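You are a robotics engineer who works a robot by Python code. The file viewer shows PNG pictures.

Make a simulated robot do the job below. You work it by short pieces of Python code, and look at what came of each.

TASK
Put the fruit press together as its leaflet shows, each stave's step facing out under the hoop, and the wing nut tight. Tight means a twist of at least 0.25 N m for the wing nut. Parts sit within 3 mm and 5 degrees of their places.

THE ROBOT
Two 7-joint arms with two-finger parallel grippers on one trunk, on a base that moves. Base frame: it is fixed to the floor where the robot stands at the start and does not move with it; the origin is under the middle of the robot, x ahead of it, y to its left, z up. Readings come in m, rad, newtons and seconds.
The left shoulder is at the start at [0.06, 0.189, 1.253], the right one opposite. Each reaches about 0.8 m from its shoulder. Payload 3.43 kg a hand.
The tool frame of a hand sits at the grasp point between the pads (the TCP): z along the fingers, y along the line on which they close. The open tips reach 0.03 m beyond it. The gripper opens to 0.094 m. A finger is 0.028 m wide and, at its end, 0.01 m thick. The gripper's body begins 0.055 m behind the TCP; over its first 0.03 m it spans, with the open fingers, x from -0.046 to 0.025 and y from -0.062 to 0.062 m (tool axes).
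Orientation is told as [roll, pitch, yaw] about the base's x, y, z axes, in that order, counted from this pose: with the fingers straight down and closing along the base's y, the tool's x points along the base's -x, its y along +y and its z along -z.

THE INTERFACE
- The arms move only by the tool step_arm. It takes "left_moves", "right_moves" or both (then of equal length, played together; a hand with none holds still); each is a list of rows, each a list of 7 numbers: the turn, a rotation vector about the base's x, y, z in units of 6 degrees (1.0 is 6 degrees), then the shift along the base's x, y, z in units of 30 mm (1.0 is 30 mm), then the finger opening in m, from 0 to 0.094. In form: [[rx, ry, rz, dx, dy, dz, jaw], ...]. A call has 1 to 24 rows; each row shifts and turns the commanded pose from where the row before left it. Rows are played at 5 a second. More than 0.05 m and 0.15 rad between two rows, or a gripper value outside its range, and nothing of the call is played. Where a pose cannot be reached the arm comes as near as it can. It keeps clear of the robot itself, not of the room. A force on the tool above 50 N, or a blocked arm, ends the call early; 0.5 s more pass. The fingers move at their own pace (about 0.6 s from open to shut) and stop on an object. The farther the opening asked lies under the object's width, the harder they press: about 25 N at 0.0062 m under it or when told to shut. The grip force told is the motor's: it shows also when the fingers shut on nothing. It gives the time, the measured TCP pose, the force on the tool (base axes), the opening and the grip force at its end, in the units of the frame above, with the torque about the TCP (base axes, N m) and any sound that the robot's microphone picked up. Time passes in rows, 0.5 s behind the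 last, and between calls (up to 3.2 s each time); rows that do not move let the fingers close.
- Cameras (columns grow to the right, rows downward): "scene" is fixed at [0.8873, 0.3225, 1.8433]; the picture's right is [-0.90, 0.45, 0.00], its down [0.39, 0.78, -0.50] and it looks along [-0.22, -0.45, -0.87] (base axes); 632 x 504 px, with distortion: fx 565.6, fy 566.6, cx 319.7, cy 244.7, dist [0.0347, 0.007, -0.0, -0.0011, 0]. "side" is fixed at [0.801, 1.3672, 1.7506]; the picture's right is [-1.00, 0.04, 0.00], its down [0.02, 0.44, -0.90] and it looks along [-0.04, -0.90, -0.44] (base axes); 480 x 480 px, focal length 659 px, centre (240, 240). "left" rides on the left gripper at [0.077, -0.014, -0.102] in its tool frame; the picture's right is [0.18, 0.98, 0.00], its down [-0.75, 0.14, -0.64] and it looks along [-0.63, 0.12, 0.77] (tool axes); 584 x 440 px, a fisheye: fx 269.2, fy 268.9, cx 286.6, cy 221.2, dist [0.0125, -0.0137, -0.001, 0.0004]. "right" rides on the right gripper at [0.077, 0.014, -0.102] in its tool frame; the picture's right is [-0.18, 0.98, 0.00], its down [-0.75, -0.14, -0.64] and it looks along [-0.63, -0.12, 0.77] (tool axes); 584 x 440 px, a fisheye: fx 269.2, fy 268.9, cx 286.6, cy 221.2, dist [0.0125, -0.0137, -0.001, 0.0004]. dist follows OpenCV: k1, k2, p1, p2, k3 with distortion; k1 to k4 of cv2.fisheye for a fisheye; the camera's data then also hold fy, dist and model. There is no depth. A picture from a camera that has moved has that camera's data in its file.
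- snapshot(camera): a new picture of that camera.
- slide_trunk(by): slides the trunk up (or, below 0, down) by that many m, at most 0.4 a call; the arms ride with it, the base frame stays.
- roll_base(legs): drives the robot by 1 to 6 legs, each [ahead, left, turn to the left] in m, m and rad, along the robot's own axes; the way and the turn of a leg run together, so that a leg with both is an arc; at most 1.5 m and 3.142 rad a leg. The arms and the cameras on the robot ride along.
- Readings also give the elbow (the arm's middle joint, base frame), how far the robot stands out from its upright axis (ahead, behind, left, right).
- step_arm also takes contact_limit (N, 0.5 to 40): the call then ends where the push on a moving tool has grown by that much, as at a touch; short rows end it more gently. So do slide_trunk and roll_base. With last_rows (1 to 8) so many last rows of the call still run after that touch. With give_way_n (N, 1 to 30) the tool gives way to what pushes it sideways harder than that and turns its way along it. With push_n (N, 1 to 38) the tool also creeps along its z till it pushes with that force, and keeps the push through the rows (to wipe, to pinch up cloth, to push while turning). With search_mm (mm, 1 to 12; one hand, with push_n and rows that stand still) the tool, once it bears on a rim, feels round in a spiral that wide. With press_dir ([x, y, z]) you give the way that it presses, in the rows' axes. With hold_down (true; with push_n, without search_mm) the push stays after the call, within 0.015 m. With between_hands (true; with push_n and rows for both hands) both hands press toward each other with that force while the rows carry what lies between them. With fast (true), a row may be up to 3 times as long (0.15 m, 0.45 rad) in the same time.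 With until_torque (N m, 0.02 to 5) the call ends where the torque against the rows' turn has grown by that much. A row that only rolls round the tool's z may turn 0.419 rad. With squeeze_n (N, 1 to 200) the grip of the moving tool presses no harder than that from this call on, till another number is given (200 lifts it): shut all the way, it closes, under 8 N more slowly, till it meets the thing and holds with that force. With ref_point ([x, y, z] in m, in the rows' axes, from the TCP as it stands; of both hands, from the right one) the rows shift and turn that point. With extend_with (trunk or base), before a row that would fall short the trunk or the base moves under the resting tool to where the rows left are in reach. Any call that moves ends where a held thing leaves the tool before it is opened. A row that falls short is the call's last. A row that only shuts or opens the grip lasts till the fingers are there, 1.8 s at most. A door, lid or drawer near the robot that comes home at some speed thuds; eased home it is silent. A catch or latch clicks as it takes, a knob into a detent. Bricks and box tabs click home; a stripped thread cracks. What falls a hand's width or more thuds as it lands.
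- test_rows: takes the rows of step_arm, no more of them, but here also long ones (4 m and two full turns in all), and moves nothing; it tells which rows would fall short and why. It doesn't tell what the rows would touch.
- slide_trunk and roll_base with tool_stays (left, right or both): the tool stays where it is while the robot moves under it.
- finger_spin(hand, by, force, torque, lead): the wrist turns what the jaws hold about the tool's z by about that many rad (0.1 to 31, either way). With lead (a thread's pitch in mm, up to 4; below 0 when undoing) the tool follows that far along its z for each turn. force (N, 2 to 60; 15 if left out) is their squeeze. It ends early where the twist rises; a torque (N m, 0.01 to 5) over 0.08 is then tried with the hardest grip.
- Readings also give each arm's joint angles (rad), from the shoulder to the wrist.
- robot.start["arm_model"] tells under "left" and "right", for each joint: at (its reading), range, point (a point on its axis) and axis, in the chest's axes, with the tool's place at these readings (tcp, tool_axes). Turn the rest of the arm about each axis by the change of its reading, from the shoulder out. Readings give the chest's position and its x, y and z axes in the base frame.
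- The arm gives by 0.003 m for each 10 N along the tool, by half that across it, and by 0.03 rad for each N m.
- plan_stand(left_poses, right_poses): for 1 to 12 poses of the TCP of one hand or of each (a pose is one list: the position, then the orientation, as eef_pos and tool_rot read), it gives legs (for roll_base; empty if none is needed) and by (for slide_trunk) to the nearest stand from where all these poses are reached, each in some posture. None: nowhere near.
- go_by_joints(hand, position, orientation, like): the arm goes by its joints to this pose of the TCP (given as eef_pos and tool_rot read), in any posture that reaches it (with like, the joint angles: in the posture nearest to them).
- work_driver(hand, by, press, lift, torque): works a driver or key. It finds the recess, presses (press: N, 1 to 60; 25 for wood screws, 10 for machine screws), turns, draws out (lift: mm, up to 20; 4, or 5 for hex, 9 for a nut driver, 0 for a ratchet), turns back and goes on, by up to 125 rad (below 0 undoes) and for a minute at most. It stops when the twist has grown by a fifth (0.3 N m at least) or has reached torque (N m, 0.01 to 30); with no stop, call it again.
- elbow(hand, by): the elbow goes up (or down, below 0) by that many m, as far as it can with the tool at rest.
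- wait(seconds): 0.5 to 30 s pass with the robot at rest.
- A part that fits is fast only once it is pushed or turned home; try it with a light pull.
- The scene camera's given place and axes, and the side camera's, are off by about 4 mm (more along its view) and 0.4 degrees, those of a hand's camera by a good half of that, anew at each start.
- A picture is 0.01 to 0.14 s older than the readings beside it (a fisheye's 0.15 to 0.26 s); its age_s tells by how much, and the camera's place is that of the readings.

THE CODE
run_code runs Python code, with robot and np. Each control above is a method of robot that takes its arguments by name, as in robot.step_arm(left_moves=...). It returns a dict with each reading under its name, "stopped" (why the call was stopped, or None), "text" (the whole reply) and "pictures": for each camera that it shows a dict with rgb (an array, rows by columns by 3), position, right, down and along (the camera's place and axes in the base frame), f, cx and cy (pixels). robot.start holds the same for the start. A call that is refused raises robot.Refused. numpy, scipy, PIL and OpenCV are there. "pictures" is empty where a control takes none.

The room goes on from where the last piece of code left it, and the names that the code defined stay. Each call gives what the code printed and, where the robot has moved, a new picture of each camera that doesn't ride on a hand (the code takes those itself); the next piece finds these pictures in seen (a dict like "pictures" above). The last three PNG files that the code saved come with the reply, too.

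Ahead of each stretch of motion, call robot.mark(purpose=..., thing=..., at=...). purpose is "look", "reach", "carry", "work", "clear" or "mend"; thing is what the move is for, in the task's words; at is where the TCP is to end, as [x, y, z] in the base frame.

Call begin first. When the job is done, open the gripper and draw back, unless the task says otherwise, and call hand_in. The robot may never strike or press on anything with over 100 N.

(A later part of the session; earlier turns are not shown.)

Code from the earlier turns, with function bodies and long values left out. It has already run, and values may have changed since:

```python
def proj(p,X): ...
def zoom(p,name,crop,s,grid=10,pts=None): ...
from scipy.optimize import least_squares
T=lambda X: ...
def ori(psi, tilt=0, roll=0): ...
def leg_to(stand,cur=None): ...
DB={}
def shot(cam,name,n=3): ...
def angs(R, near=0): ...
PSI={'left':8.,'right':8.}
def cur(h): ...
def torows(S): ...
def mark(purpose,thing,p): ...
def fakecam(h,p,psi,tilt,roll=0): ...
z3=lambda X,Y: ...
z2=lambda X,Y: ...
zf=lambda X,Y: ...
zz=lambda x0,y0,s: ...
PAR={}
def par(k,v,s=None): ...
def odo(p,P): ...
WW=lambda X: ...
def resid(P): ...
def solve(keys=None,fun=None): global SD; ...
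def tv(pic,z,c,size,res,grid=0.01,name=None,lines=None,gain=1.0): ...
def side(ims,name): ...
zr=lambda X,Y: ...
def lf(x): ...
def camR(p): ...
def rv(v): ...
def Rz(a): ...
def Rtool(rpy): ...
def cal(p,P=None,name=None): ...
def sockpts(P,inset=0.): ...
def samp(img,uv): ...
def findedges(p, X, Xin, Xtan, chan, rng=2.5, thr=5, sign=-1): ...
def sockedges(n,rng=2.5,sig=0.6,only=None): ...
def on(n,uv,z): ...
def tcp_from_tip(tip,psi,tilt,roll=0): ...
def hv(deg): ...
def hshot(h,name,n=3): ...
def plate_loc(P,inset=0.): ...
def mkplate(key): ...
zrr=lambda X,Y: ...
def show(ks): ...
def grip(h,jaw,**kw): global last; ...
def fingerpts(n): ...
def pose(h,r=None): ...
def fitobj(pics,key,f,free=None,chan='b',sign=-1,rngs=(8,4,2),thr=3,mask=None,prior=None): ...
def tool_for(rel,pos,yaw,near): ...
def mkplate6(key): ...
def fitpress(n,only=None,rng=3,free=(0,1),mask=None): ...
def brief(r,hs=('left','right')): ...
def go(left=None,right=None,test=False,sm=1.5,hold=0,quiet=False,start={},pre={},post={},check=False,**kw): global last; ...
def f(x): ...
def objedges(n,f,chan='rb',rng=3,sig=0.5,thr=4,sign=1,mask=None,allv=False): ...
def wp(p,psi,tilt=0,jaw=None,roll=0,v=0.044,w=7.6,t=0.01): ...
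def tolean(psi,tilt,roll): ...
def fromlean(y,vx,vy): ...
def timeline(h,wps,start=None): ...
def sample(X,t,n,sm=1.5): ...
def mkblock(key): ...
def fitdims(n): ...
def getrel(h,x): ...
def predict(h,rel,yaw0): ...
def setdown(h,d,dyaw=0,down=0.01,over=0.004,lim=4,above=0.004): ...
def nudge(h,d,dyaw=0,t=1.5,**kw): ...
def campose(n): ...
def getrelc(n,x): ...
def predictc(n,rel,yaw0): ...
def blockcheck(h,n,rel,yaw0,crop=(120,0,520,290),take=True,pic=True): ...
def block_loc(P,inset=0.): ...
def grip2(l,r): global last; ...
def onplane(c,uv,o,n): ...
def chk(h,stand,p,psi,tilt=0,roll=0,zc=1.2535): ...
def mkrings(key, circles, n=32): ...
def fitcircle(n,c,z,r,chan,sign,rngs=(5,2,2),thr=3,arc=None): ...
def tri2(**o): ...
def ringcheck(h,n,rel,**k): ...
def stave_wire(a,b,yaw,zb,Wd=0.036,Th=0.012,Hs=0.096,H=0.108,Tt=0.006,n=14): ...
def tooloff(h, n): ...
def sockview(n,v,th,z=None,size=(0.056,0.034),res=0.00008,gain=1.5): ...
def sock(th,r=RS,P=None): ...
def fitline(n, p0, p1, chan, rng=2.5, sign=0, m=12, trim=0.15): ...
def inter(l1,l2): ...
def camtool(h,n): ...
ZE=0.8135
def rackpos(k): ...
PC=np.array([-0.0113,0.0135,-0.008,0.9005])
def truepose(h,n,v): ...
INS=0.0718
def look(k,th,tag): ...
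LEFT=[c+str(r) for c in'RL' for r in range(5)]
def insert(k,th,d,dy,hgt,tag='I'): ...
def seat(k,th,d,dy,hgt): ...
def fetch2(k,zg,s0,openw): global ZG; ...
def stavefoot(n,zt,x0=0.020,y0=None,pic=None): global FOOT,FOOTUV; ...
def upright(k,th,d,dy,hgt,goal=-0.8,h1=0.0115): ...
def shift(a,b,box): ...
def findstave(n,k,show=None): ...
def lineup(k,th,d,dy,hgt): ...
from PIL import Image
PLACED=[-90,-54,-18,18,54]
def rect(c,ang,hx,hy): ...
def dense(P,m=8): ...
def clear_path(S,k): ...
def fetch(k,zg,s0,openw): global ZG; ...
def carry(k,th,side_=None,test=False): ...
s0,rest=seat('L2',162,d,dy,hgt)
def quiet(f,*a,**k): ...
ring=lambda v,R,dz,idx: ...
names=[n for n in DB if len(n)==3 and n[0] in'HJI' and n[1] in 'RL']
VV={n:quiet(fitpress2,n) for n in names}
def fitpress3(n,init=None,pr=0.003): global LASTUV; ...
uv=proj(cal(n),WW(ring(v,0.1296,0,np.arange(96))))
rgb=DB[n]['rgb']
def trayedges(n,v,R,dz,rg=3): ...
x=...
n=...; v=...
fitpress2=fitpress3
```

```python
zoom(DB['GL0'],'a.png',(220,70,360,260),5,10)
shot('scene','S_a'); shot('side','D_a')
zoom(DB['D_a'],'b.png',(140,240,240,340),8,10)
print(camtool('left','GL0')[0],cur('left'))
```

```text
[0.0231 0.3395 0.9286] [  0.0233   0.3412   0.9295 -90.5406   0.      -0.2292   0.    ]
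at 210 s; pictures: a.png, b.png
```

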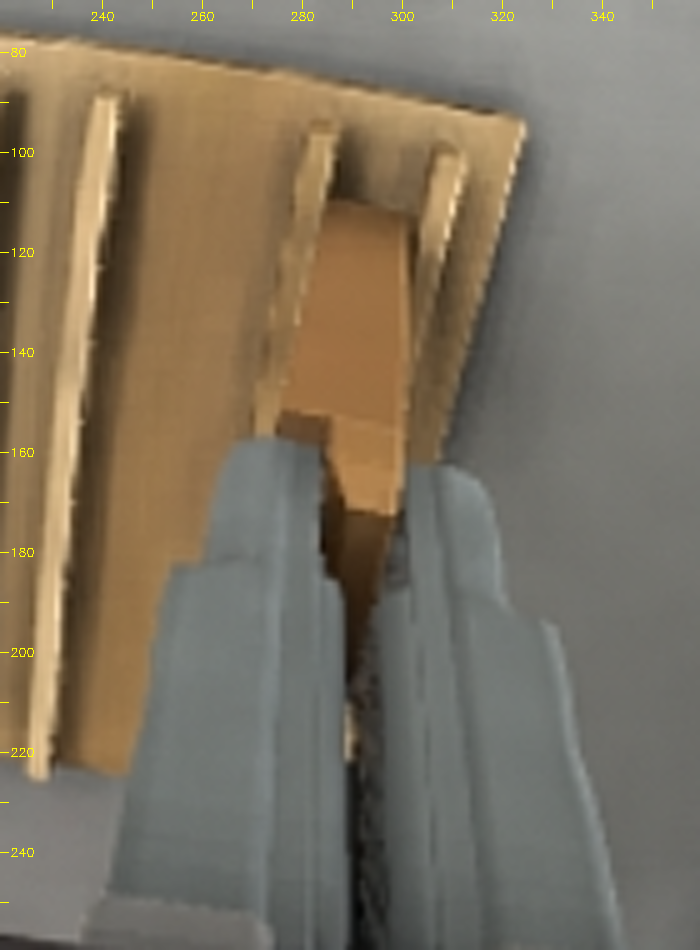

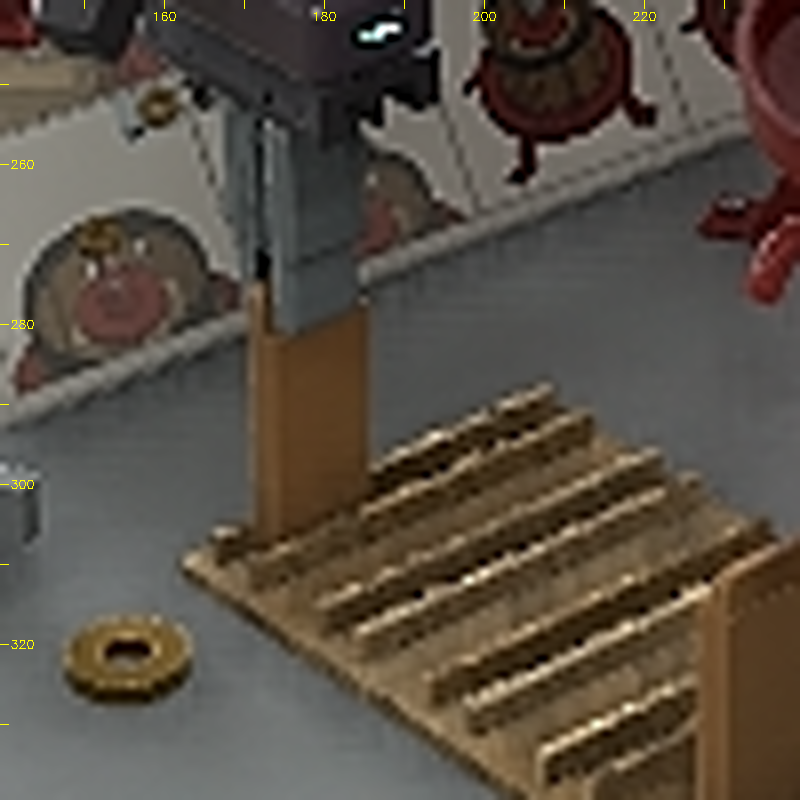

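```python
c=cur('left'); mark('mend','stave',(0.0245,0.3405,0.924))
go([wp(c[:3]+[0.0012,0,0],-90.4,0,t=1),wp(c[:3]+[0.0015,0,-0.0052],-90.4,0,v=0.006)],None,pre={'left':0.028},post={'left':0.0},sm=0.6)
n='GL0'; hshot('left',n); p,R=camtool('left',n); ZG=0.3*0.924+0.35*p[2]+0.35*cur('left')[2]; print(ZG,p)
zoom(DB['GL0'],'a.png',(220,70,360,260),5,10)
```

```text
left p [ 24.5 340.5 923.5] ang [-90.4   0.5   0.2] F [-0.  -0.5 -0.2] M [-0.01  0.02  0.  ] w 0.0128 g 25.1 q [ 0.37  0.94  0.41  1.27 -0.02  0.51 -1.94]
t 212.1 stopped: None |  | chest z 1.2547
  err left [-0.3 -0.8 -0.8 -0.   0.5  0.2] 3 rows 
0.9236036487595753 [0.0252 0.3394 0.9234]
at 212 s; pictures: scene, side, a.png
```

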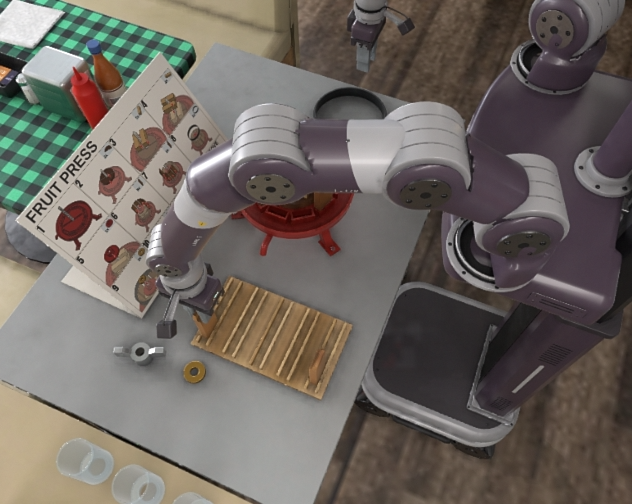

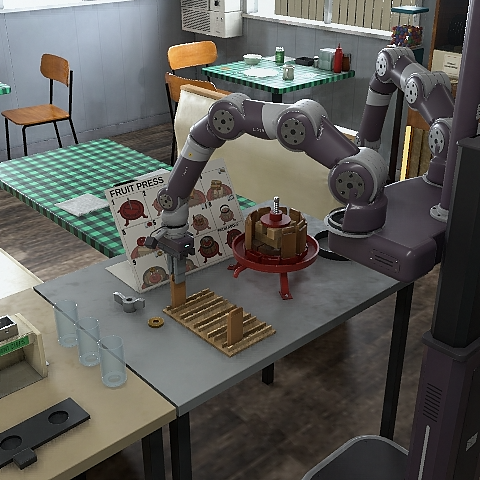

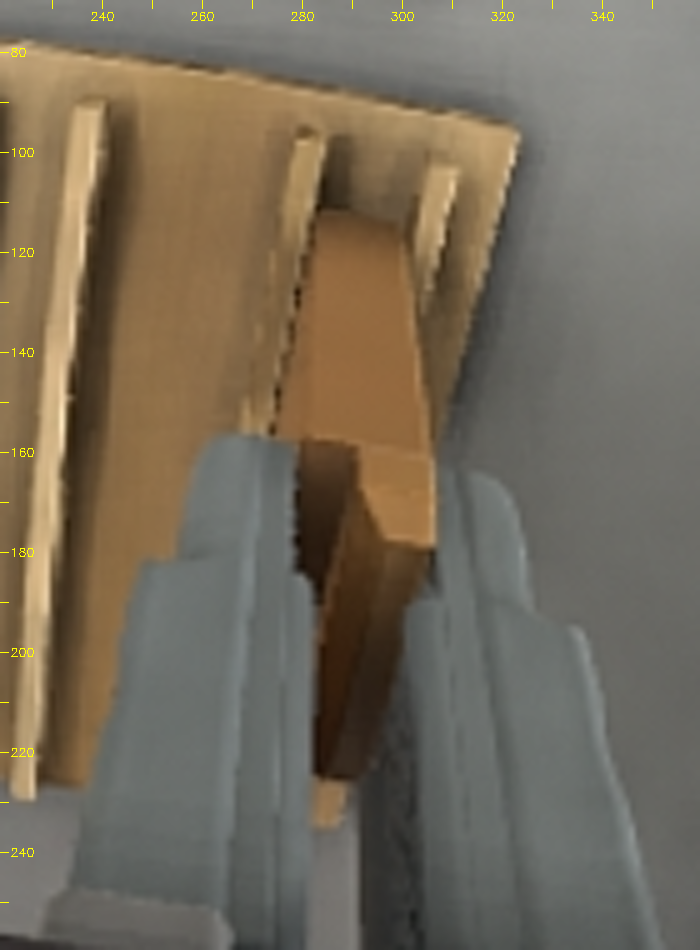

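```python
d,dy,hgt,v=carry('L0',126)
```

```text
14 rows: every row is in reach
min r 72.7 to placed 8.5 to rack staves 206.4 foot z over tray 0.9136
left p [ -55.8   78.5 1023.8] ang [-144.4   -0.3   -0.1] F [-0.3 -0.2 -1.2] M [ 0.01 -0.02 -0.02] w 0.0128 g 25.1 q [-0.27  0.42  0.54  1.77  0.01  0.41 -2.26]
t 215.9 stopped: None |  | chest z 1.2554
  err left [ 1.9  0.2  0.1  0.  -0.3 -0.1] 14 rows 
HL0 press [ -9.6  13.8  -4.4 900.9] n 19 35 med 0.12 tray only [-0.  -0.  -3.6  0.2]
foot in tool: x 18.5 y 0.7 thick 14.2 lean deg -0.06 res 0.05 0.1
to socket [2.3 3.6] dyaw 0.08 edge above rim 11.8 tool lean [-0.45 -0.02]
at 216 s; pictures: scene, side, a.png
```

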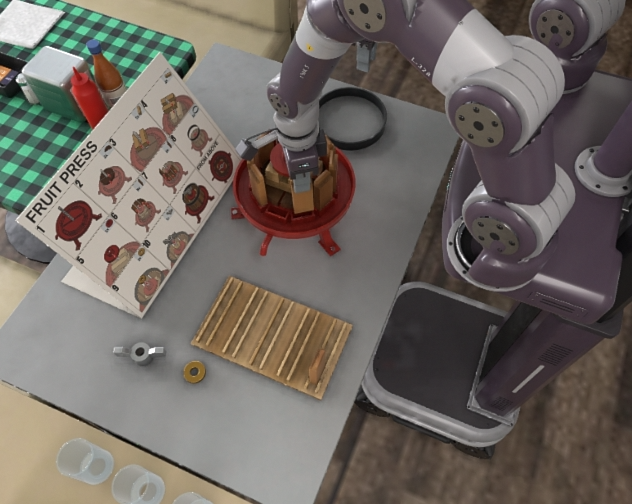

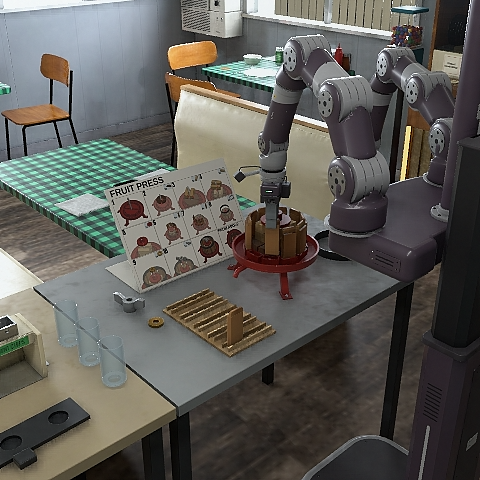

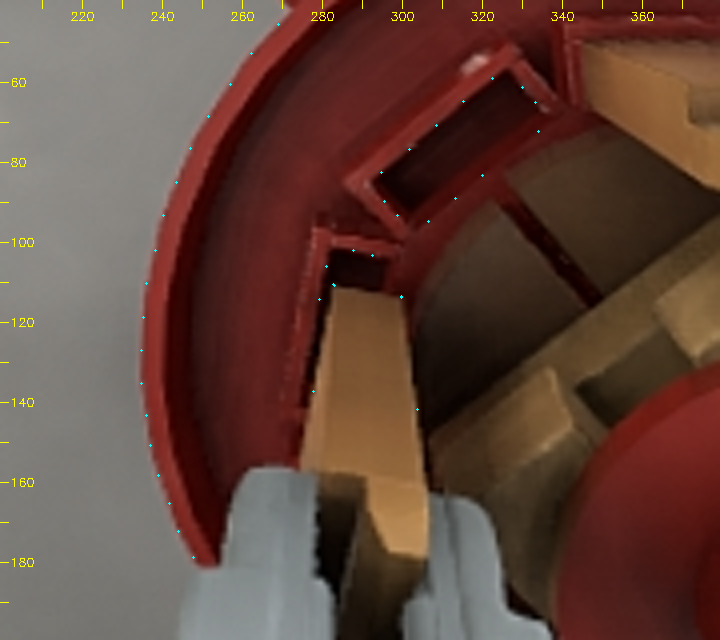

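```python
s0,rest=seat('L0',126,d,dy,hgt)
```

```text
JL0 press [ -9.8  13.4  -6.3 898.5] n 14 32 med 0.11 tray only [-0.1 -0.1 -1.7  0.3]
foot in tool: x 18.6 y 0.7 thick 14.2 lean deg 0.04 res 0.1 0.1
to socket [ 1.  -2.5] dyaw -0.04 edge above rim 6.9 tool lean [-0.19 -1.23]
left p [-54.9  83.5 995. ] ang [-144.5   -0.3   -1.1] F [-1.4  0.5  0. ] M [0.09 0.08 0.  ] w 0.0128 g 24.9 q [-0.25  0.48  0.58  1.74  0.05  0.33 -2.32]
t 219.2 stopped: stopped in row 9 (left hand): the force on the tool changed by as much as was asked; the commanded pose now lies on the row's line, as far along as the tool got |  | chest z 1.2553
  err left [-0.2  1.2  5.3  0.  -0.1  0.1] 9 rows 
IL0 press [ -8.   15.2  -0.3 900.2] n 15 33 med 0.11 tray only [-0.   0.  -7.7 -0.2]
above floor -1.4 tool r,t [81.1 -1.6]
at 219 s; pictures: scene, side, a.png
```

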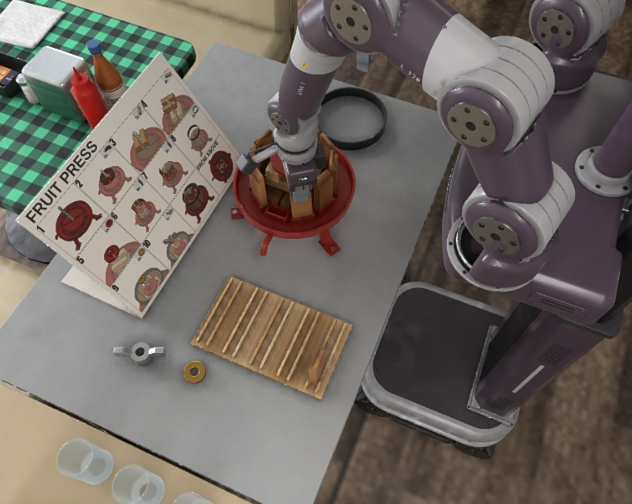

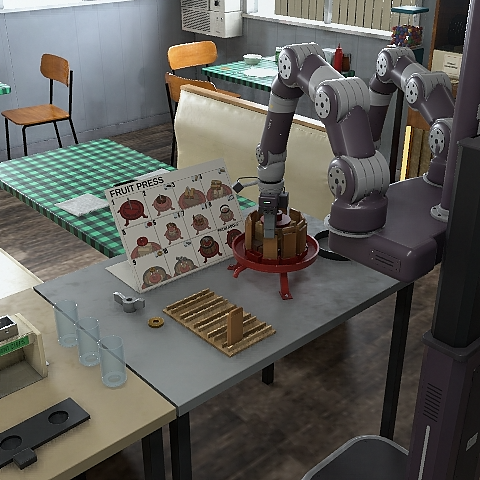

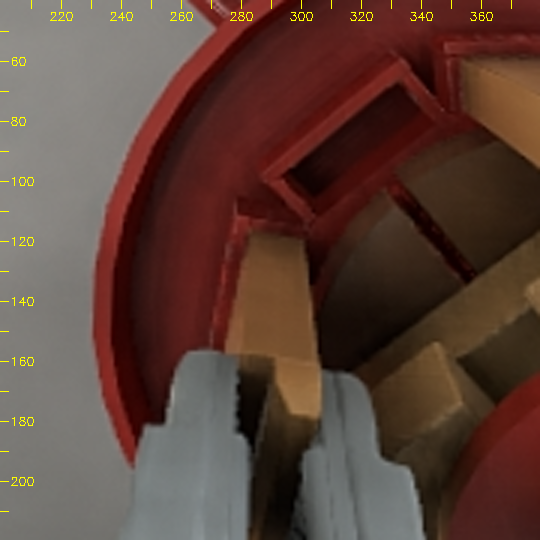

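```python
PLACED.append(126)
n=fetch('L4',0.922,s0,0.017)
zoom(DB[n],'a.png',(220,70,360,260),5,10)
```

```text
left p [-198.7  341.3  965.3] ang [-90.1  -0.1  -0.3] F [-1.1  1.   0.6] M [-0.    0.01  0.02] w 0.0338 g 0.0 q [ 0.71  0.32  0.82  1.94  0.13  0.05 -2.41]
t 223.0 stopped: None |  | chest z 1.2557
  err left [ 3.5  0.7  1.3  0.3 -0.1 -0.3] 12 rows 
L4 found at [-199.   342.8] offset [3.3 2.3] quality 0.45
Traceback (most recent call last):
  File "code114", line 2, in <module>
    n=fetch('L4',0.922,s0,0.017)
  File "code101", line 14, in fetch
    n='P'+k; hshot('left',n); X,q=findstave(n,k,'b.png'); assert q>0.55
                                                                 ^^^^^^
AssertionError
at 223 s; pictures: scene, side, b.png
```

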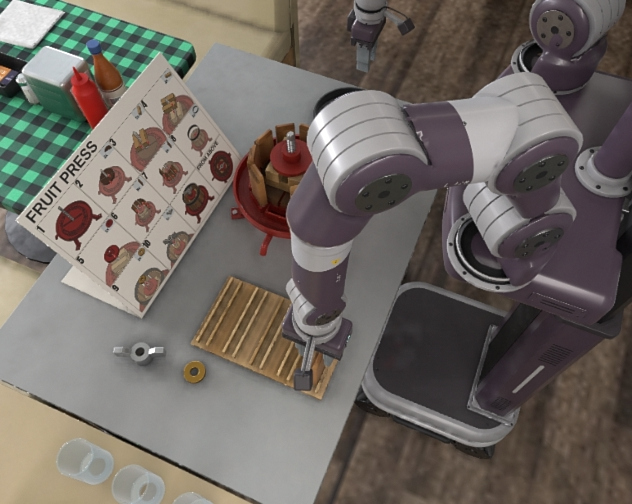

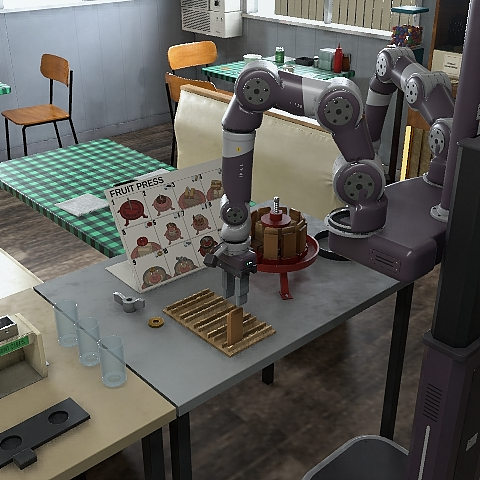

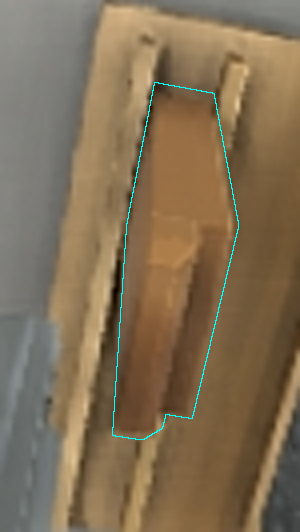

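```python
k='L4'; zg=0.922; n='PL4'; X,q=findstave(n,k)
p,R=camtool('left',n); c=cur('left'); dd=X-p; dd[2]=0; dz=zg-(p[2]+c[2])/2; print('correct by',np.round(dd[:2]*1000,1),p,c); assert np.linalg.norm(dd)<0.009
go([wp(c[:3]+dd+[0,0,-0.012],-90.4,0,v=0.02),wp(c[:3]+dd+[0,0,dz],-90.4,0,v=0.02)],None,post={'left':0.0},sm=0.9)
n='G'+k; hshot('left',n); p,R=camtool('left',n); ZG=0.3*zg+0.35*p[2]+0.35*cur('left')[2]; print(ZG)
zoom(DB[n],'a.png',(220,70,360,260),5,10)
```

```text
L4 found at [-199.   342.8] offset [3.3 2.3] quality 0.45
correct by [1.8 2.7] [-0.2008  0.3402  0.965 ] [ -0.1987   0.3413   0.9653 -90.1395  -0.0573  -0.2865   0.034 ]
left p [-197.8  343.9  921.6] ang [-90.2   0.2   0.2] F [-0.4 -0.6  0.2] M [-0.01  0.03 -0.03] w 0.0129 g 24.4 q [ 0.7   0.58  0.73  1.91  0.03 -0.08 -2.31]
t 224.8 stopped: None |  | chest z 1.2585
  err left [-1.   0.  -0.5  0.2  0.2  0.2] 4 rows 
0.9219120532468608
at 225 s; pictures: scene, side, a.png
```

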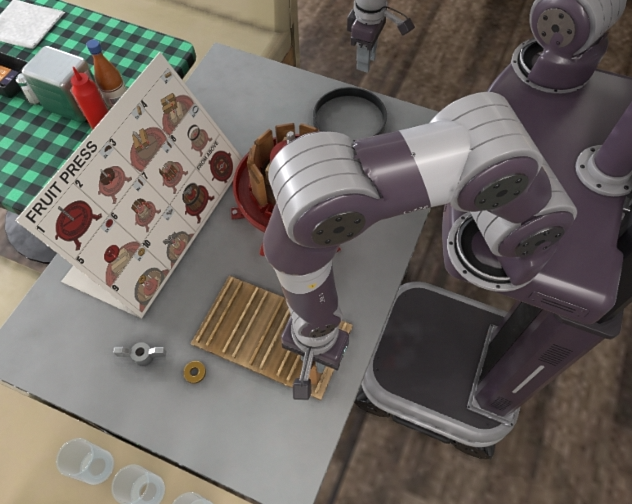

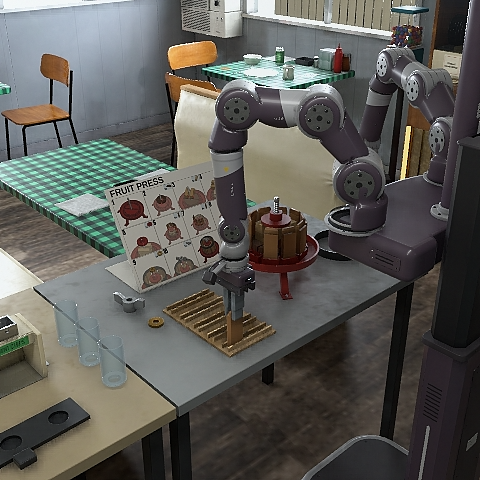

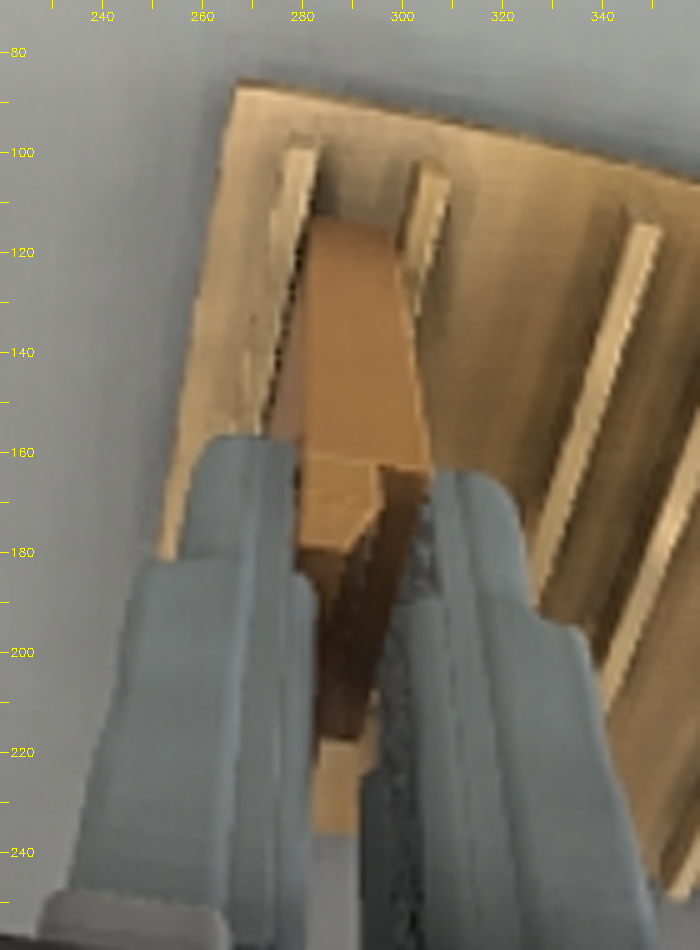

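```python
k='L4'; th=90; c=cur('left'); zh=ZG+INS+0.0153+0.013; ps=np.degrees(PC[2]); zt_=zh+0.006
w=[wp(c[:3]+[0,0,0.028],c[3],0,v=0.025),wp((c[0]+0.04,0.28,zt_+0.002),c[3]+(ps-c[3])*0.2,0),wp(sock(th+5,0.155)+[0,0,zt_+0.004],ps-8,0),wp(sock(th,0.106)+[0,0,zt_],ps,0,v=0.03)]
SS=go(w,None,test=True,sm=1.2); r=clear_path(SS['left'],k); assert r[1]>0.01
mark('carry','stave',sock(th)+[0,0,ZG+INS])
go(w,None,check=True,sm=1.2); LEFT.remove(k)
d,dy,hgt,v=look(k,th,'H'); F4=FOOT
Image.fromarray(DB['HL4']['rgb']).resize((1168,880),Image.LANCZOS).save('b.png')
```

```text
15 rows: every row is in reach
min r 99.0 to placed 24.4 to rack staves 9000.0 foot z over tray 0.9196
left p [ -10.3  121.1 1029.8] ang [-0.7 -0.1 -0.1] F [-0.5 -1.2 -0.2] M [0.01 0.01 0.03] w 0.0129 g 25.0 q [-0.13  0.56  0.38  1.71  0.    0.48  0.12]
t 228.9 stopped: None |  | chest z 1.2589
  err left [ 0.2  1.6  1.8 -0.2 -0.1 -0.1] 15 rows 
HL4 press [-13.2  15.  -22.3 901. ] n 14 18 med 0.09 tray only [ 0.3  0.1 14.3  0.8]
foot in tool: x 17.5 y -0.7 thick 15.0 lean deg -0.93 res 0.1 0.3
to socket [ -2.9 -25.4] dyaw -0.43 edge above rim 21.5 tool lean [-0.15  0.07]
at 229 s; pictures: scene, side, a.png, b.png
```

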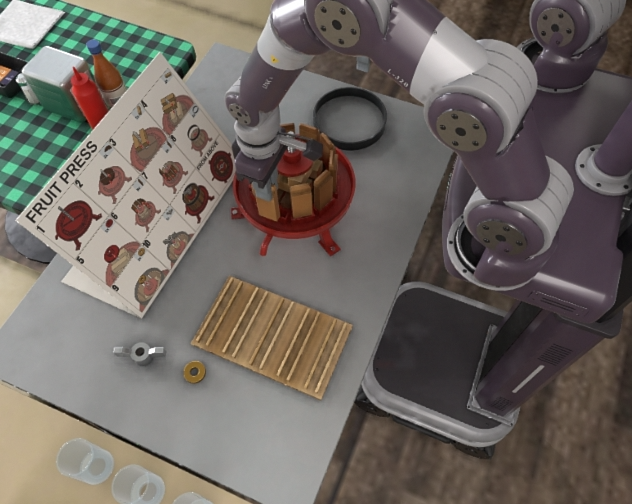

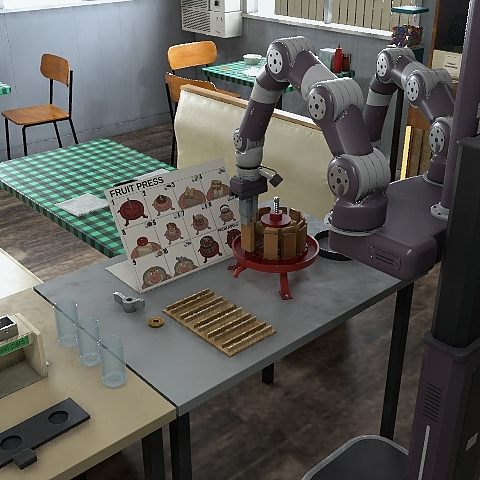

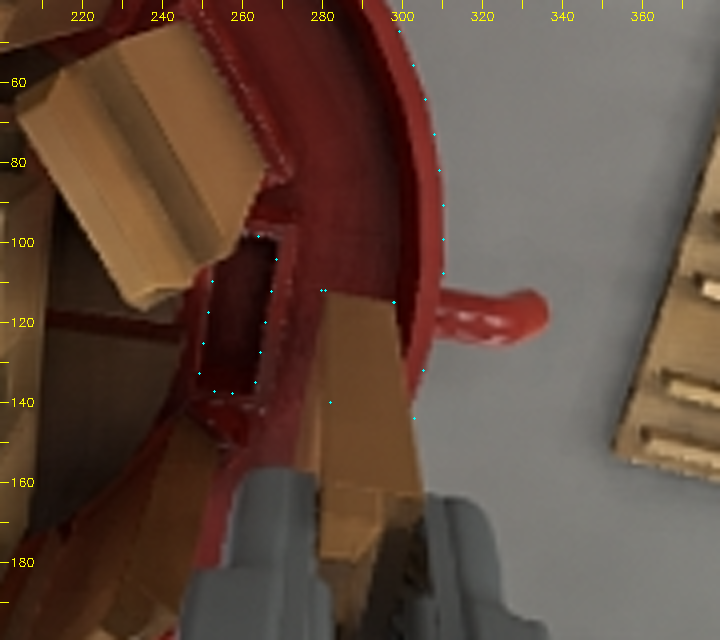

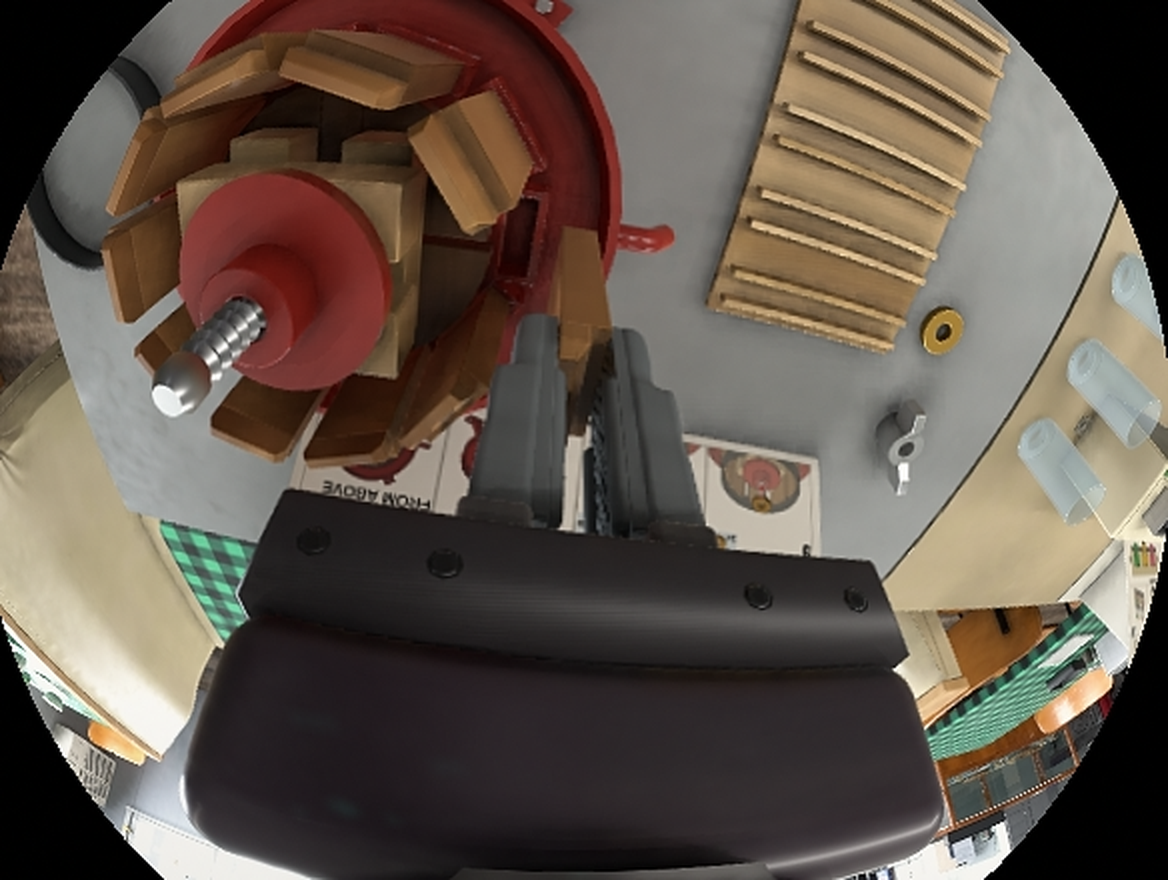

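```python
n='HL4'
for pr in(0.003,0.0005):
    v=fitpress3(n,pr=pr); print(sock(90,P=v))
p,R=camtool('left',n); c_=cal(n); zt=ZG-ZE
pts=np.array([(F4[0],F4[1]+s*0.007-np.radians(F4[2])*dz,zt-dz) for s in(-1,1) for dz in np.linspace(0,0.085,8)])
uv=proj(c_,WW(p+pts@R.T))
PAR['press']=v; su=proj(c_,WW(sockpts(PAR)[:14]))
zoom(DB[n],'a.png',(235,85,325,175),10,10,pts=np.r_[uv,su])
p2,R2=camtool('left','GL4'); uv2=proj(cal('GL4'),WW(p2+pts@R2.T)); zoom(DB['GL4'],'b.png',(235,85,325,175),10,10,pts=uv2)
print(fitcircle(n,v,0.980,0.042,'rg',1))
```

```text
HL4 press [-13.2  15.  -22.3 901. ] n 14 18 med 0.09 tray only [ 0.3  0.1 14.3  0.8]
[-0.0114  0.0937  0.    ]
HL4 press [-12.9  15.1  -8.1 901.4] n 13 19 med 0.09 tray only [0.  0.  0.1 0.3]
[-0.0123  0.0938  0.    ]
HL4 circle [-11.16  13.65  42.36] z 0.98 41 0.13
[-0.0112  0.0136  0.0424]
at 229 s; pictures: a.png, b.png
```

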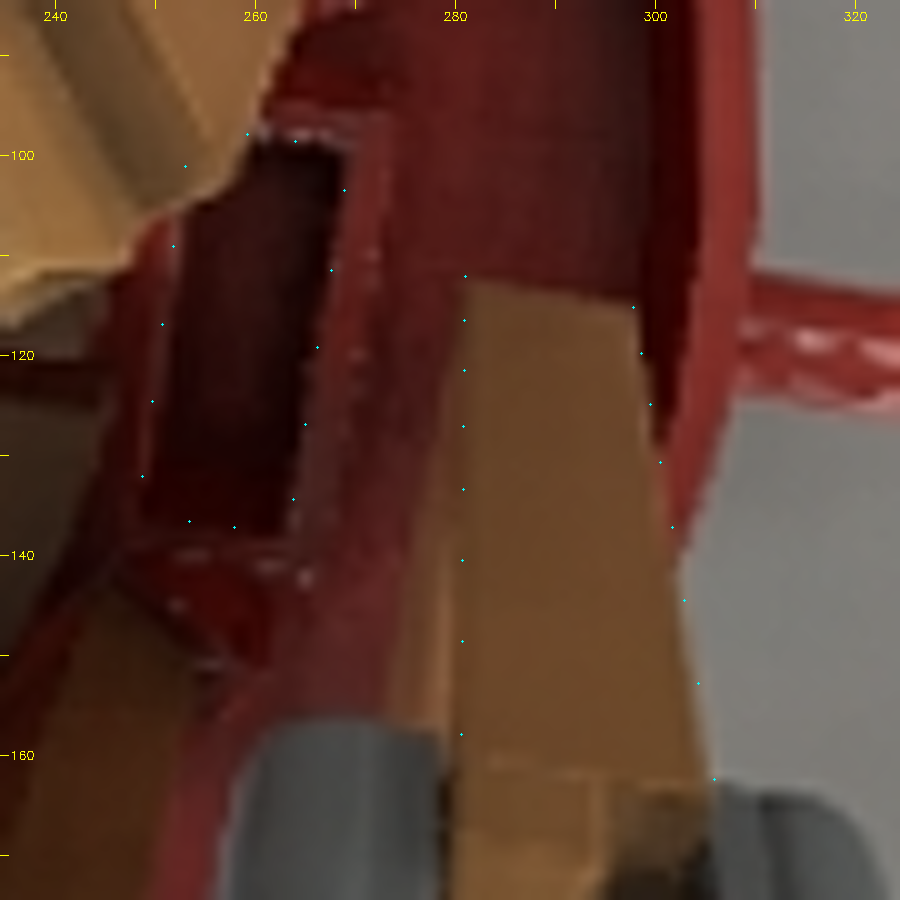

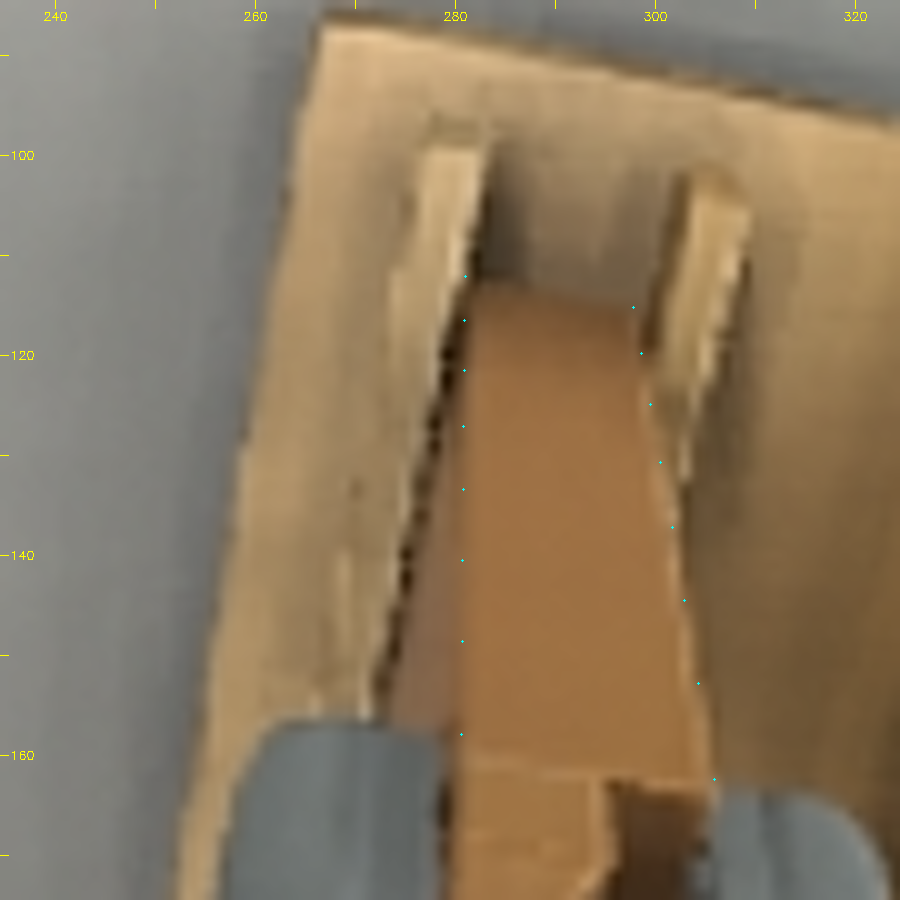

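```python
def look4(tag):
    n=tag+'L4'; hshot('left',n); v=fitpress3(n,pr=0.0005); p,R=camtool('left',n); ft=p+R@np.array([F4[0]-0.019,F4[1],ZG-ZE])
    s=sock(90,P=v)+[0.0004,0,0]; x=fitcircle(n,v,0.980+v[3]-0.9014,0.042,'rg',1); s2=np.array([x[0]-0.0004,x[1]+0.0801,0])
    d=s-ft; d[2]=0; d2=s2-ft; ps=angs(R,PSI['left'])[0]; dy=np.degrees(PC[2])-ps; hgt=ft[2]-v[3]
    print('to socket',np.round(d[:2]*1000,1),'by disc',np.round(d2[:2]*1000,1),'dyaw',round(dy,2),'above rim',round(hgt*1000,1),'lean',np.round(angs(R,ps)[1:],2))
    PAR['press']=v; zoom(DB[n],'a.png',(200,0,380,200),4,10,pts=np.r_[LASTUV,proj(cal(n),WW(sockpts(PAR)[:14]))]); return d,dy,hgt,v
c=cur('left'); p,R=camtool('left','HL4'); ft=p+R@np.array([F4[0]-0.019,F4[1],ZG-ZE]); d=np.array([-0.0116,0.0938,0])-ft; d[2]=0; hgt=ft[2]-0.9012; print(d,hgt)
rl=-0.3; loc=np.array([F4[0]-0.019,F4[1],ZG-ZE]); pp=c[:3]+ori(*c[3:6])@loc+d-ori(-0.5,0,rl)@loc
go([wp(pp+[0,0,-0.004],-0.5,0,roll=rl,v=0.018),wp(pp+[0,0,-(hgt-0.0075)],-0.5,0,roll=rl,v=0.007)],None,sm=0.8)
d,dy,hgt,v=look4('J')
```

```text
[-0.0031 -0.0253  0.    ] 0.021279682444381942
left p [ -12.9   95.  1016.7] ang [-0.6  0.2 -0.3] F [ 1.1  0.4 -0.1] M [0. 0. 0.] w 0.0129 g 25.1 q [-0.2   0.59  0.39  1.69 -0.01  0.47  0.2 ]
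t 230.1 stopped: None |  | chest z 1.2589
  err left [ 0.3 -0.3  0.7 -0.1  0.2  0. ] 4 rows 
JL4 press [-12.8  14.6  -8.  899.1] n 1 24 med 0.04 tray only [0.1 0.  0.  0.1]
JL4 circle [-11.05  13.53  42.33] z 0.9776764439365284 43 0.13
to socket [ 0.6 -0.6] by disc [ 0.9 -0.2] dyaw 0.18 above rim 8.8 lean [ 0.07 -0.4 ]
at 230 s; pictures: scene, side, a.png
```

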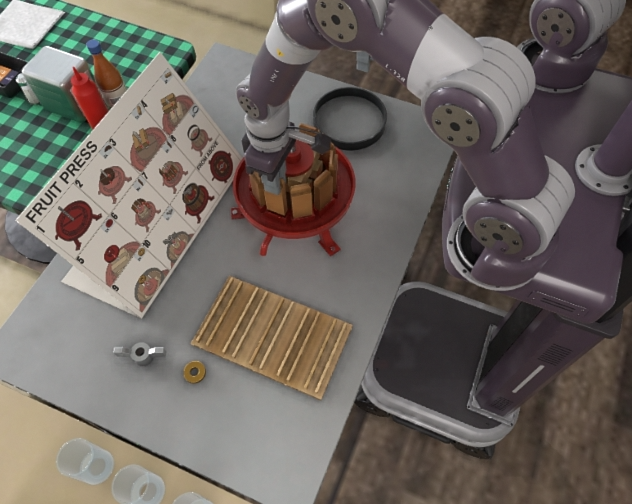

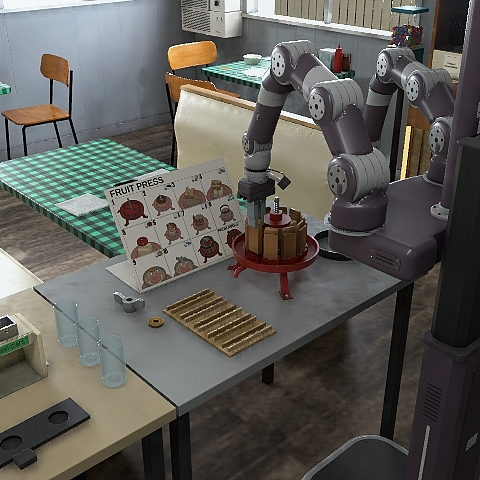

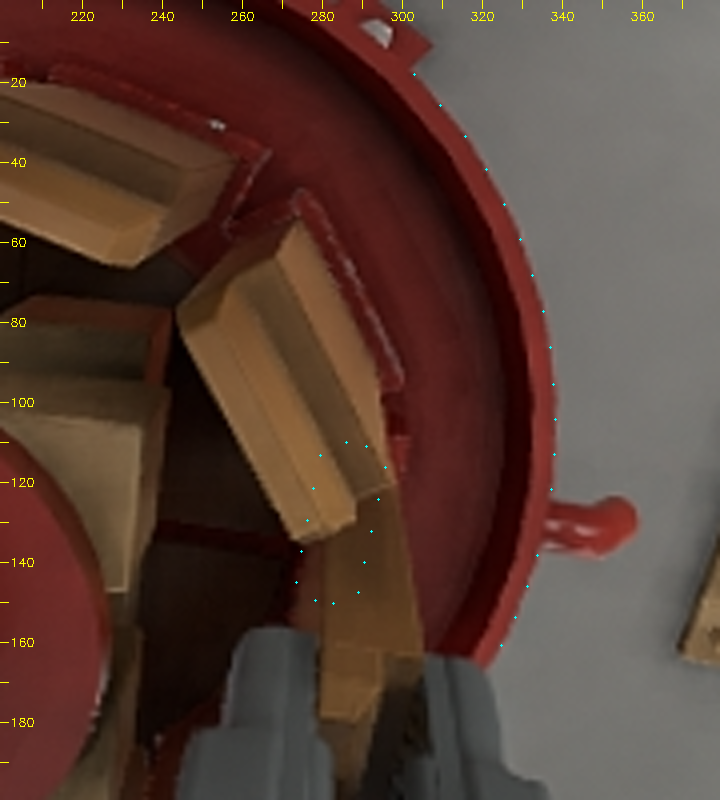

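```python
fitpress2=lambda n:fitpress3(n,pr=0.0005)
s0,rest=insert('L4',90,np.array([0.0007,-0.0005,0]),0.1,hgt)
Image.fromarray(DB['IL4']['rgb']).resize((1168,880),Image.LANCZOS).save('b.png')
```

```text
left p [-12.7  93.2 994.8] ang [-0.5  0.2 -0.3] F [-0.6 -0.5 -0.2] M [-0.06 -0.   -0.02] w 0.0128 g 25.1 q [-0.2   0.65  0.41  1.66 -0.01  0.42  0.2 ]
t 232.3 stopped: stopped in row 9 (left hand): the force on the tool changed by as much as was asked; the commanded pose now lies on the row's line, as far along as the tool got |  | chest z 1.2588
  err left [-0.5 -1.3  7.2 -0.   0.  -0.1] 9 rows 
IL4 press [-12.5  15.8  -7.9 900.2] n 2 22 med 0.07 tray only [ 0.1  0.  -0.1  0.1]
above floor -0.3 tool r,t [79.   0.7]
at 232 s; pictures: scene, side, a.png, b.png
```

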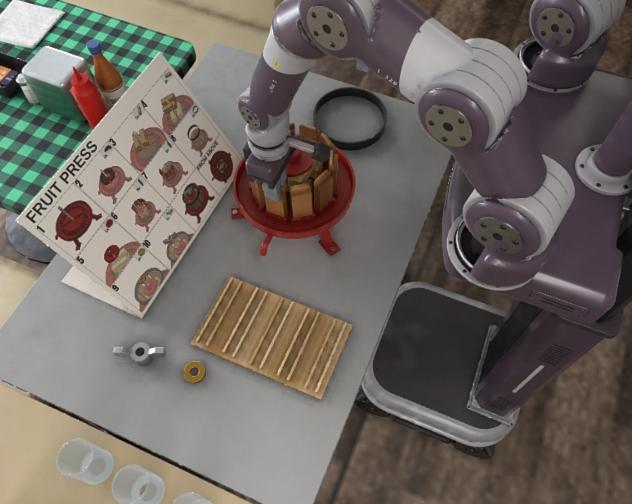

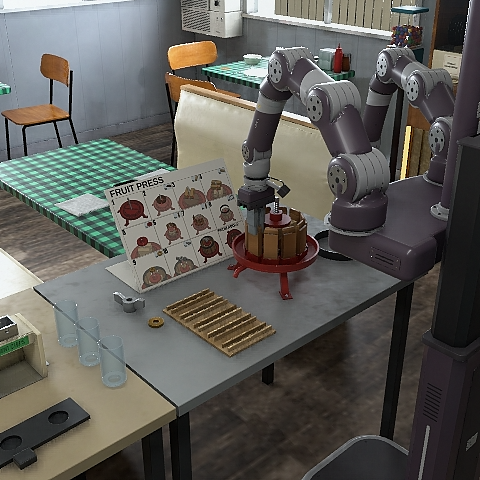

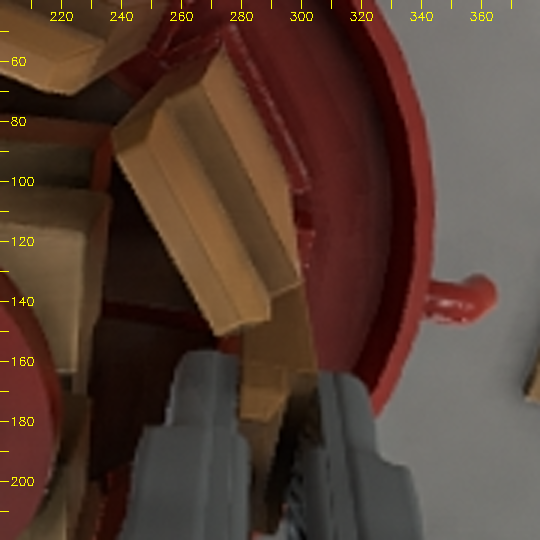

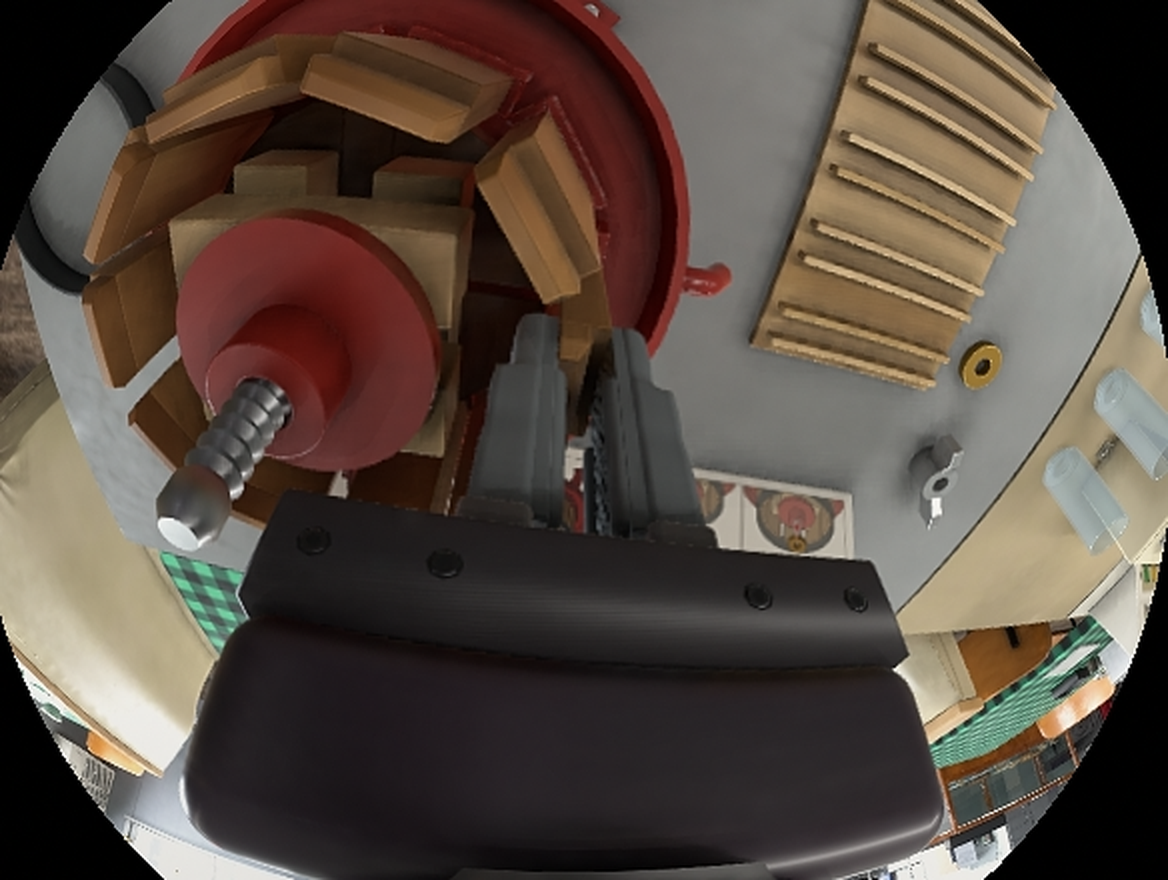

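```python
PLACED.append(90)
hshot('right','R_h'); shot('scene','S_h'); shot('side','D_h')
Image.fromarray(DB['R_h']['rgb']).resize((1168,880),Image.LANCZOS).save('a.png')
zoom(DB['S_h'],'b.png',(300,75,400,165),9,10)
zoom(DB['IL2'],'c.png',(470,20,584,240),5,20)
print(sorted(DB.keys()))
```

```text
['D0', 'D1', 'D2', 'D3', 'D4', 'D5', 'D6', 'D_a', 'D_h', 'GL0', 'GL1', 'GL2', 'GL3', 'GL4', 'GR1', 'GR2', 'GR3', 'GR4', 'H2R4', 'HL0', 'HL1', 'HL2', 'HL3', 'HL4', 'HR1', 'HR2', 'HR3', 'HR4', 'IL0', 'IL1', 'IL2', 'IL3', 'IL4', 'IR1', 'IR2', 'IR3', 'IR4', 'JL0', 'JL1', 'JL2', 'JL3', 'JL4', 'JR1', 'JR2', 'JR3', 'KR1', 'L0', 'L1', 'L10', 'L11', 'L12', 'L13', 'L14', 'L15', 'L16', 'L17', 'L18', 'L19', 'L2', 'L20', 'L21', 'L22', 'L23', 'L24', 'L3', 'L3b', 'L4', 'L5', 'L6', 'L7', 'L8', 'L9', 'L_a', 'PL0', 'PL1', 'PL2', 'PL3', 'PL4', 'PR2', 'R0', 'R1', 'R10', 'R11', 'R12', 'R13', 'R14', 'R15', 'R16', 'R17', 'R18', 'R19', 'R2', 'R20', 'R21', 'R22', 'R23', 'R24', 'R25', 'R26', 'R27', 'R28', 'R3', 'R4', 'R5', 'R6', 'R7', 'R8', 'R9', 'R_h', 'S0', 'S1', 'S2', 'S4', 'S5', 'S6', 'S7', 'S_a', 'S_h', 'UR4']
at 232 s; pictures: a.png, b.png, c.png
```

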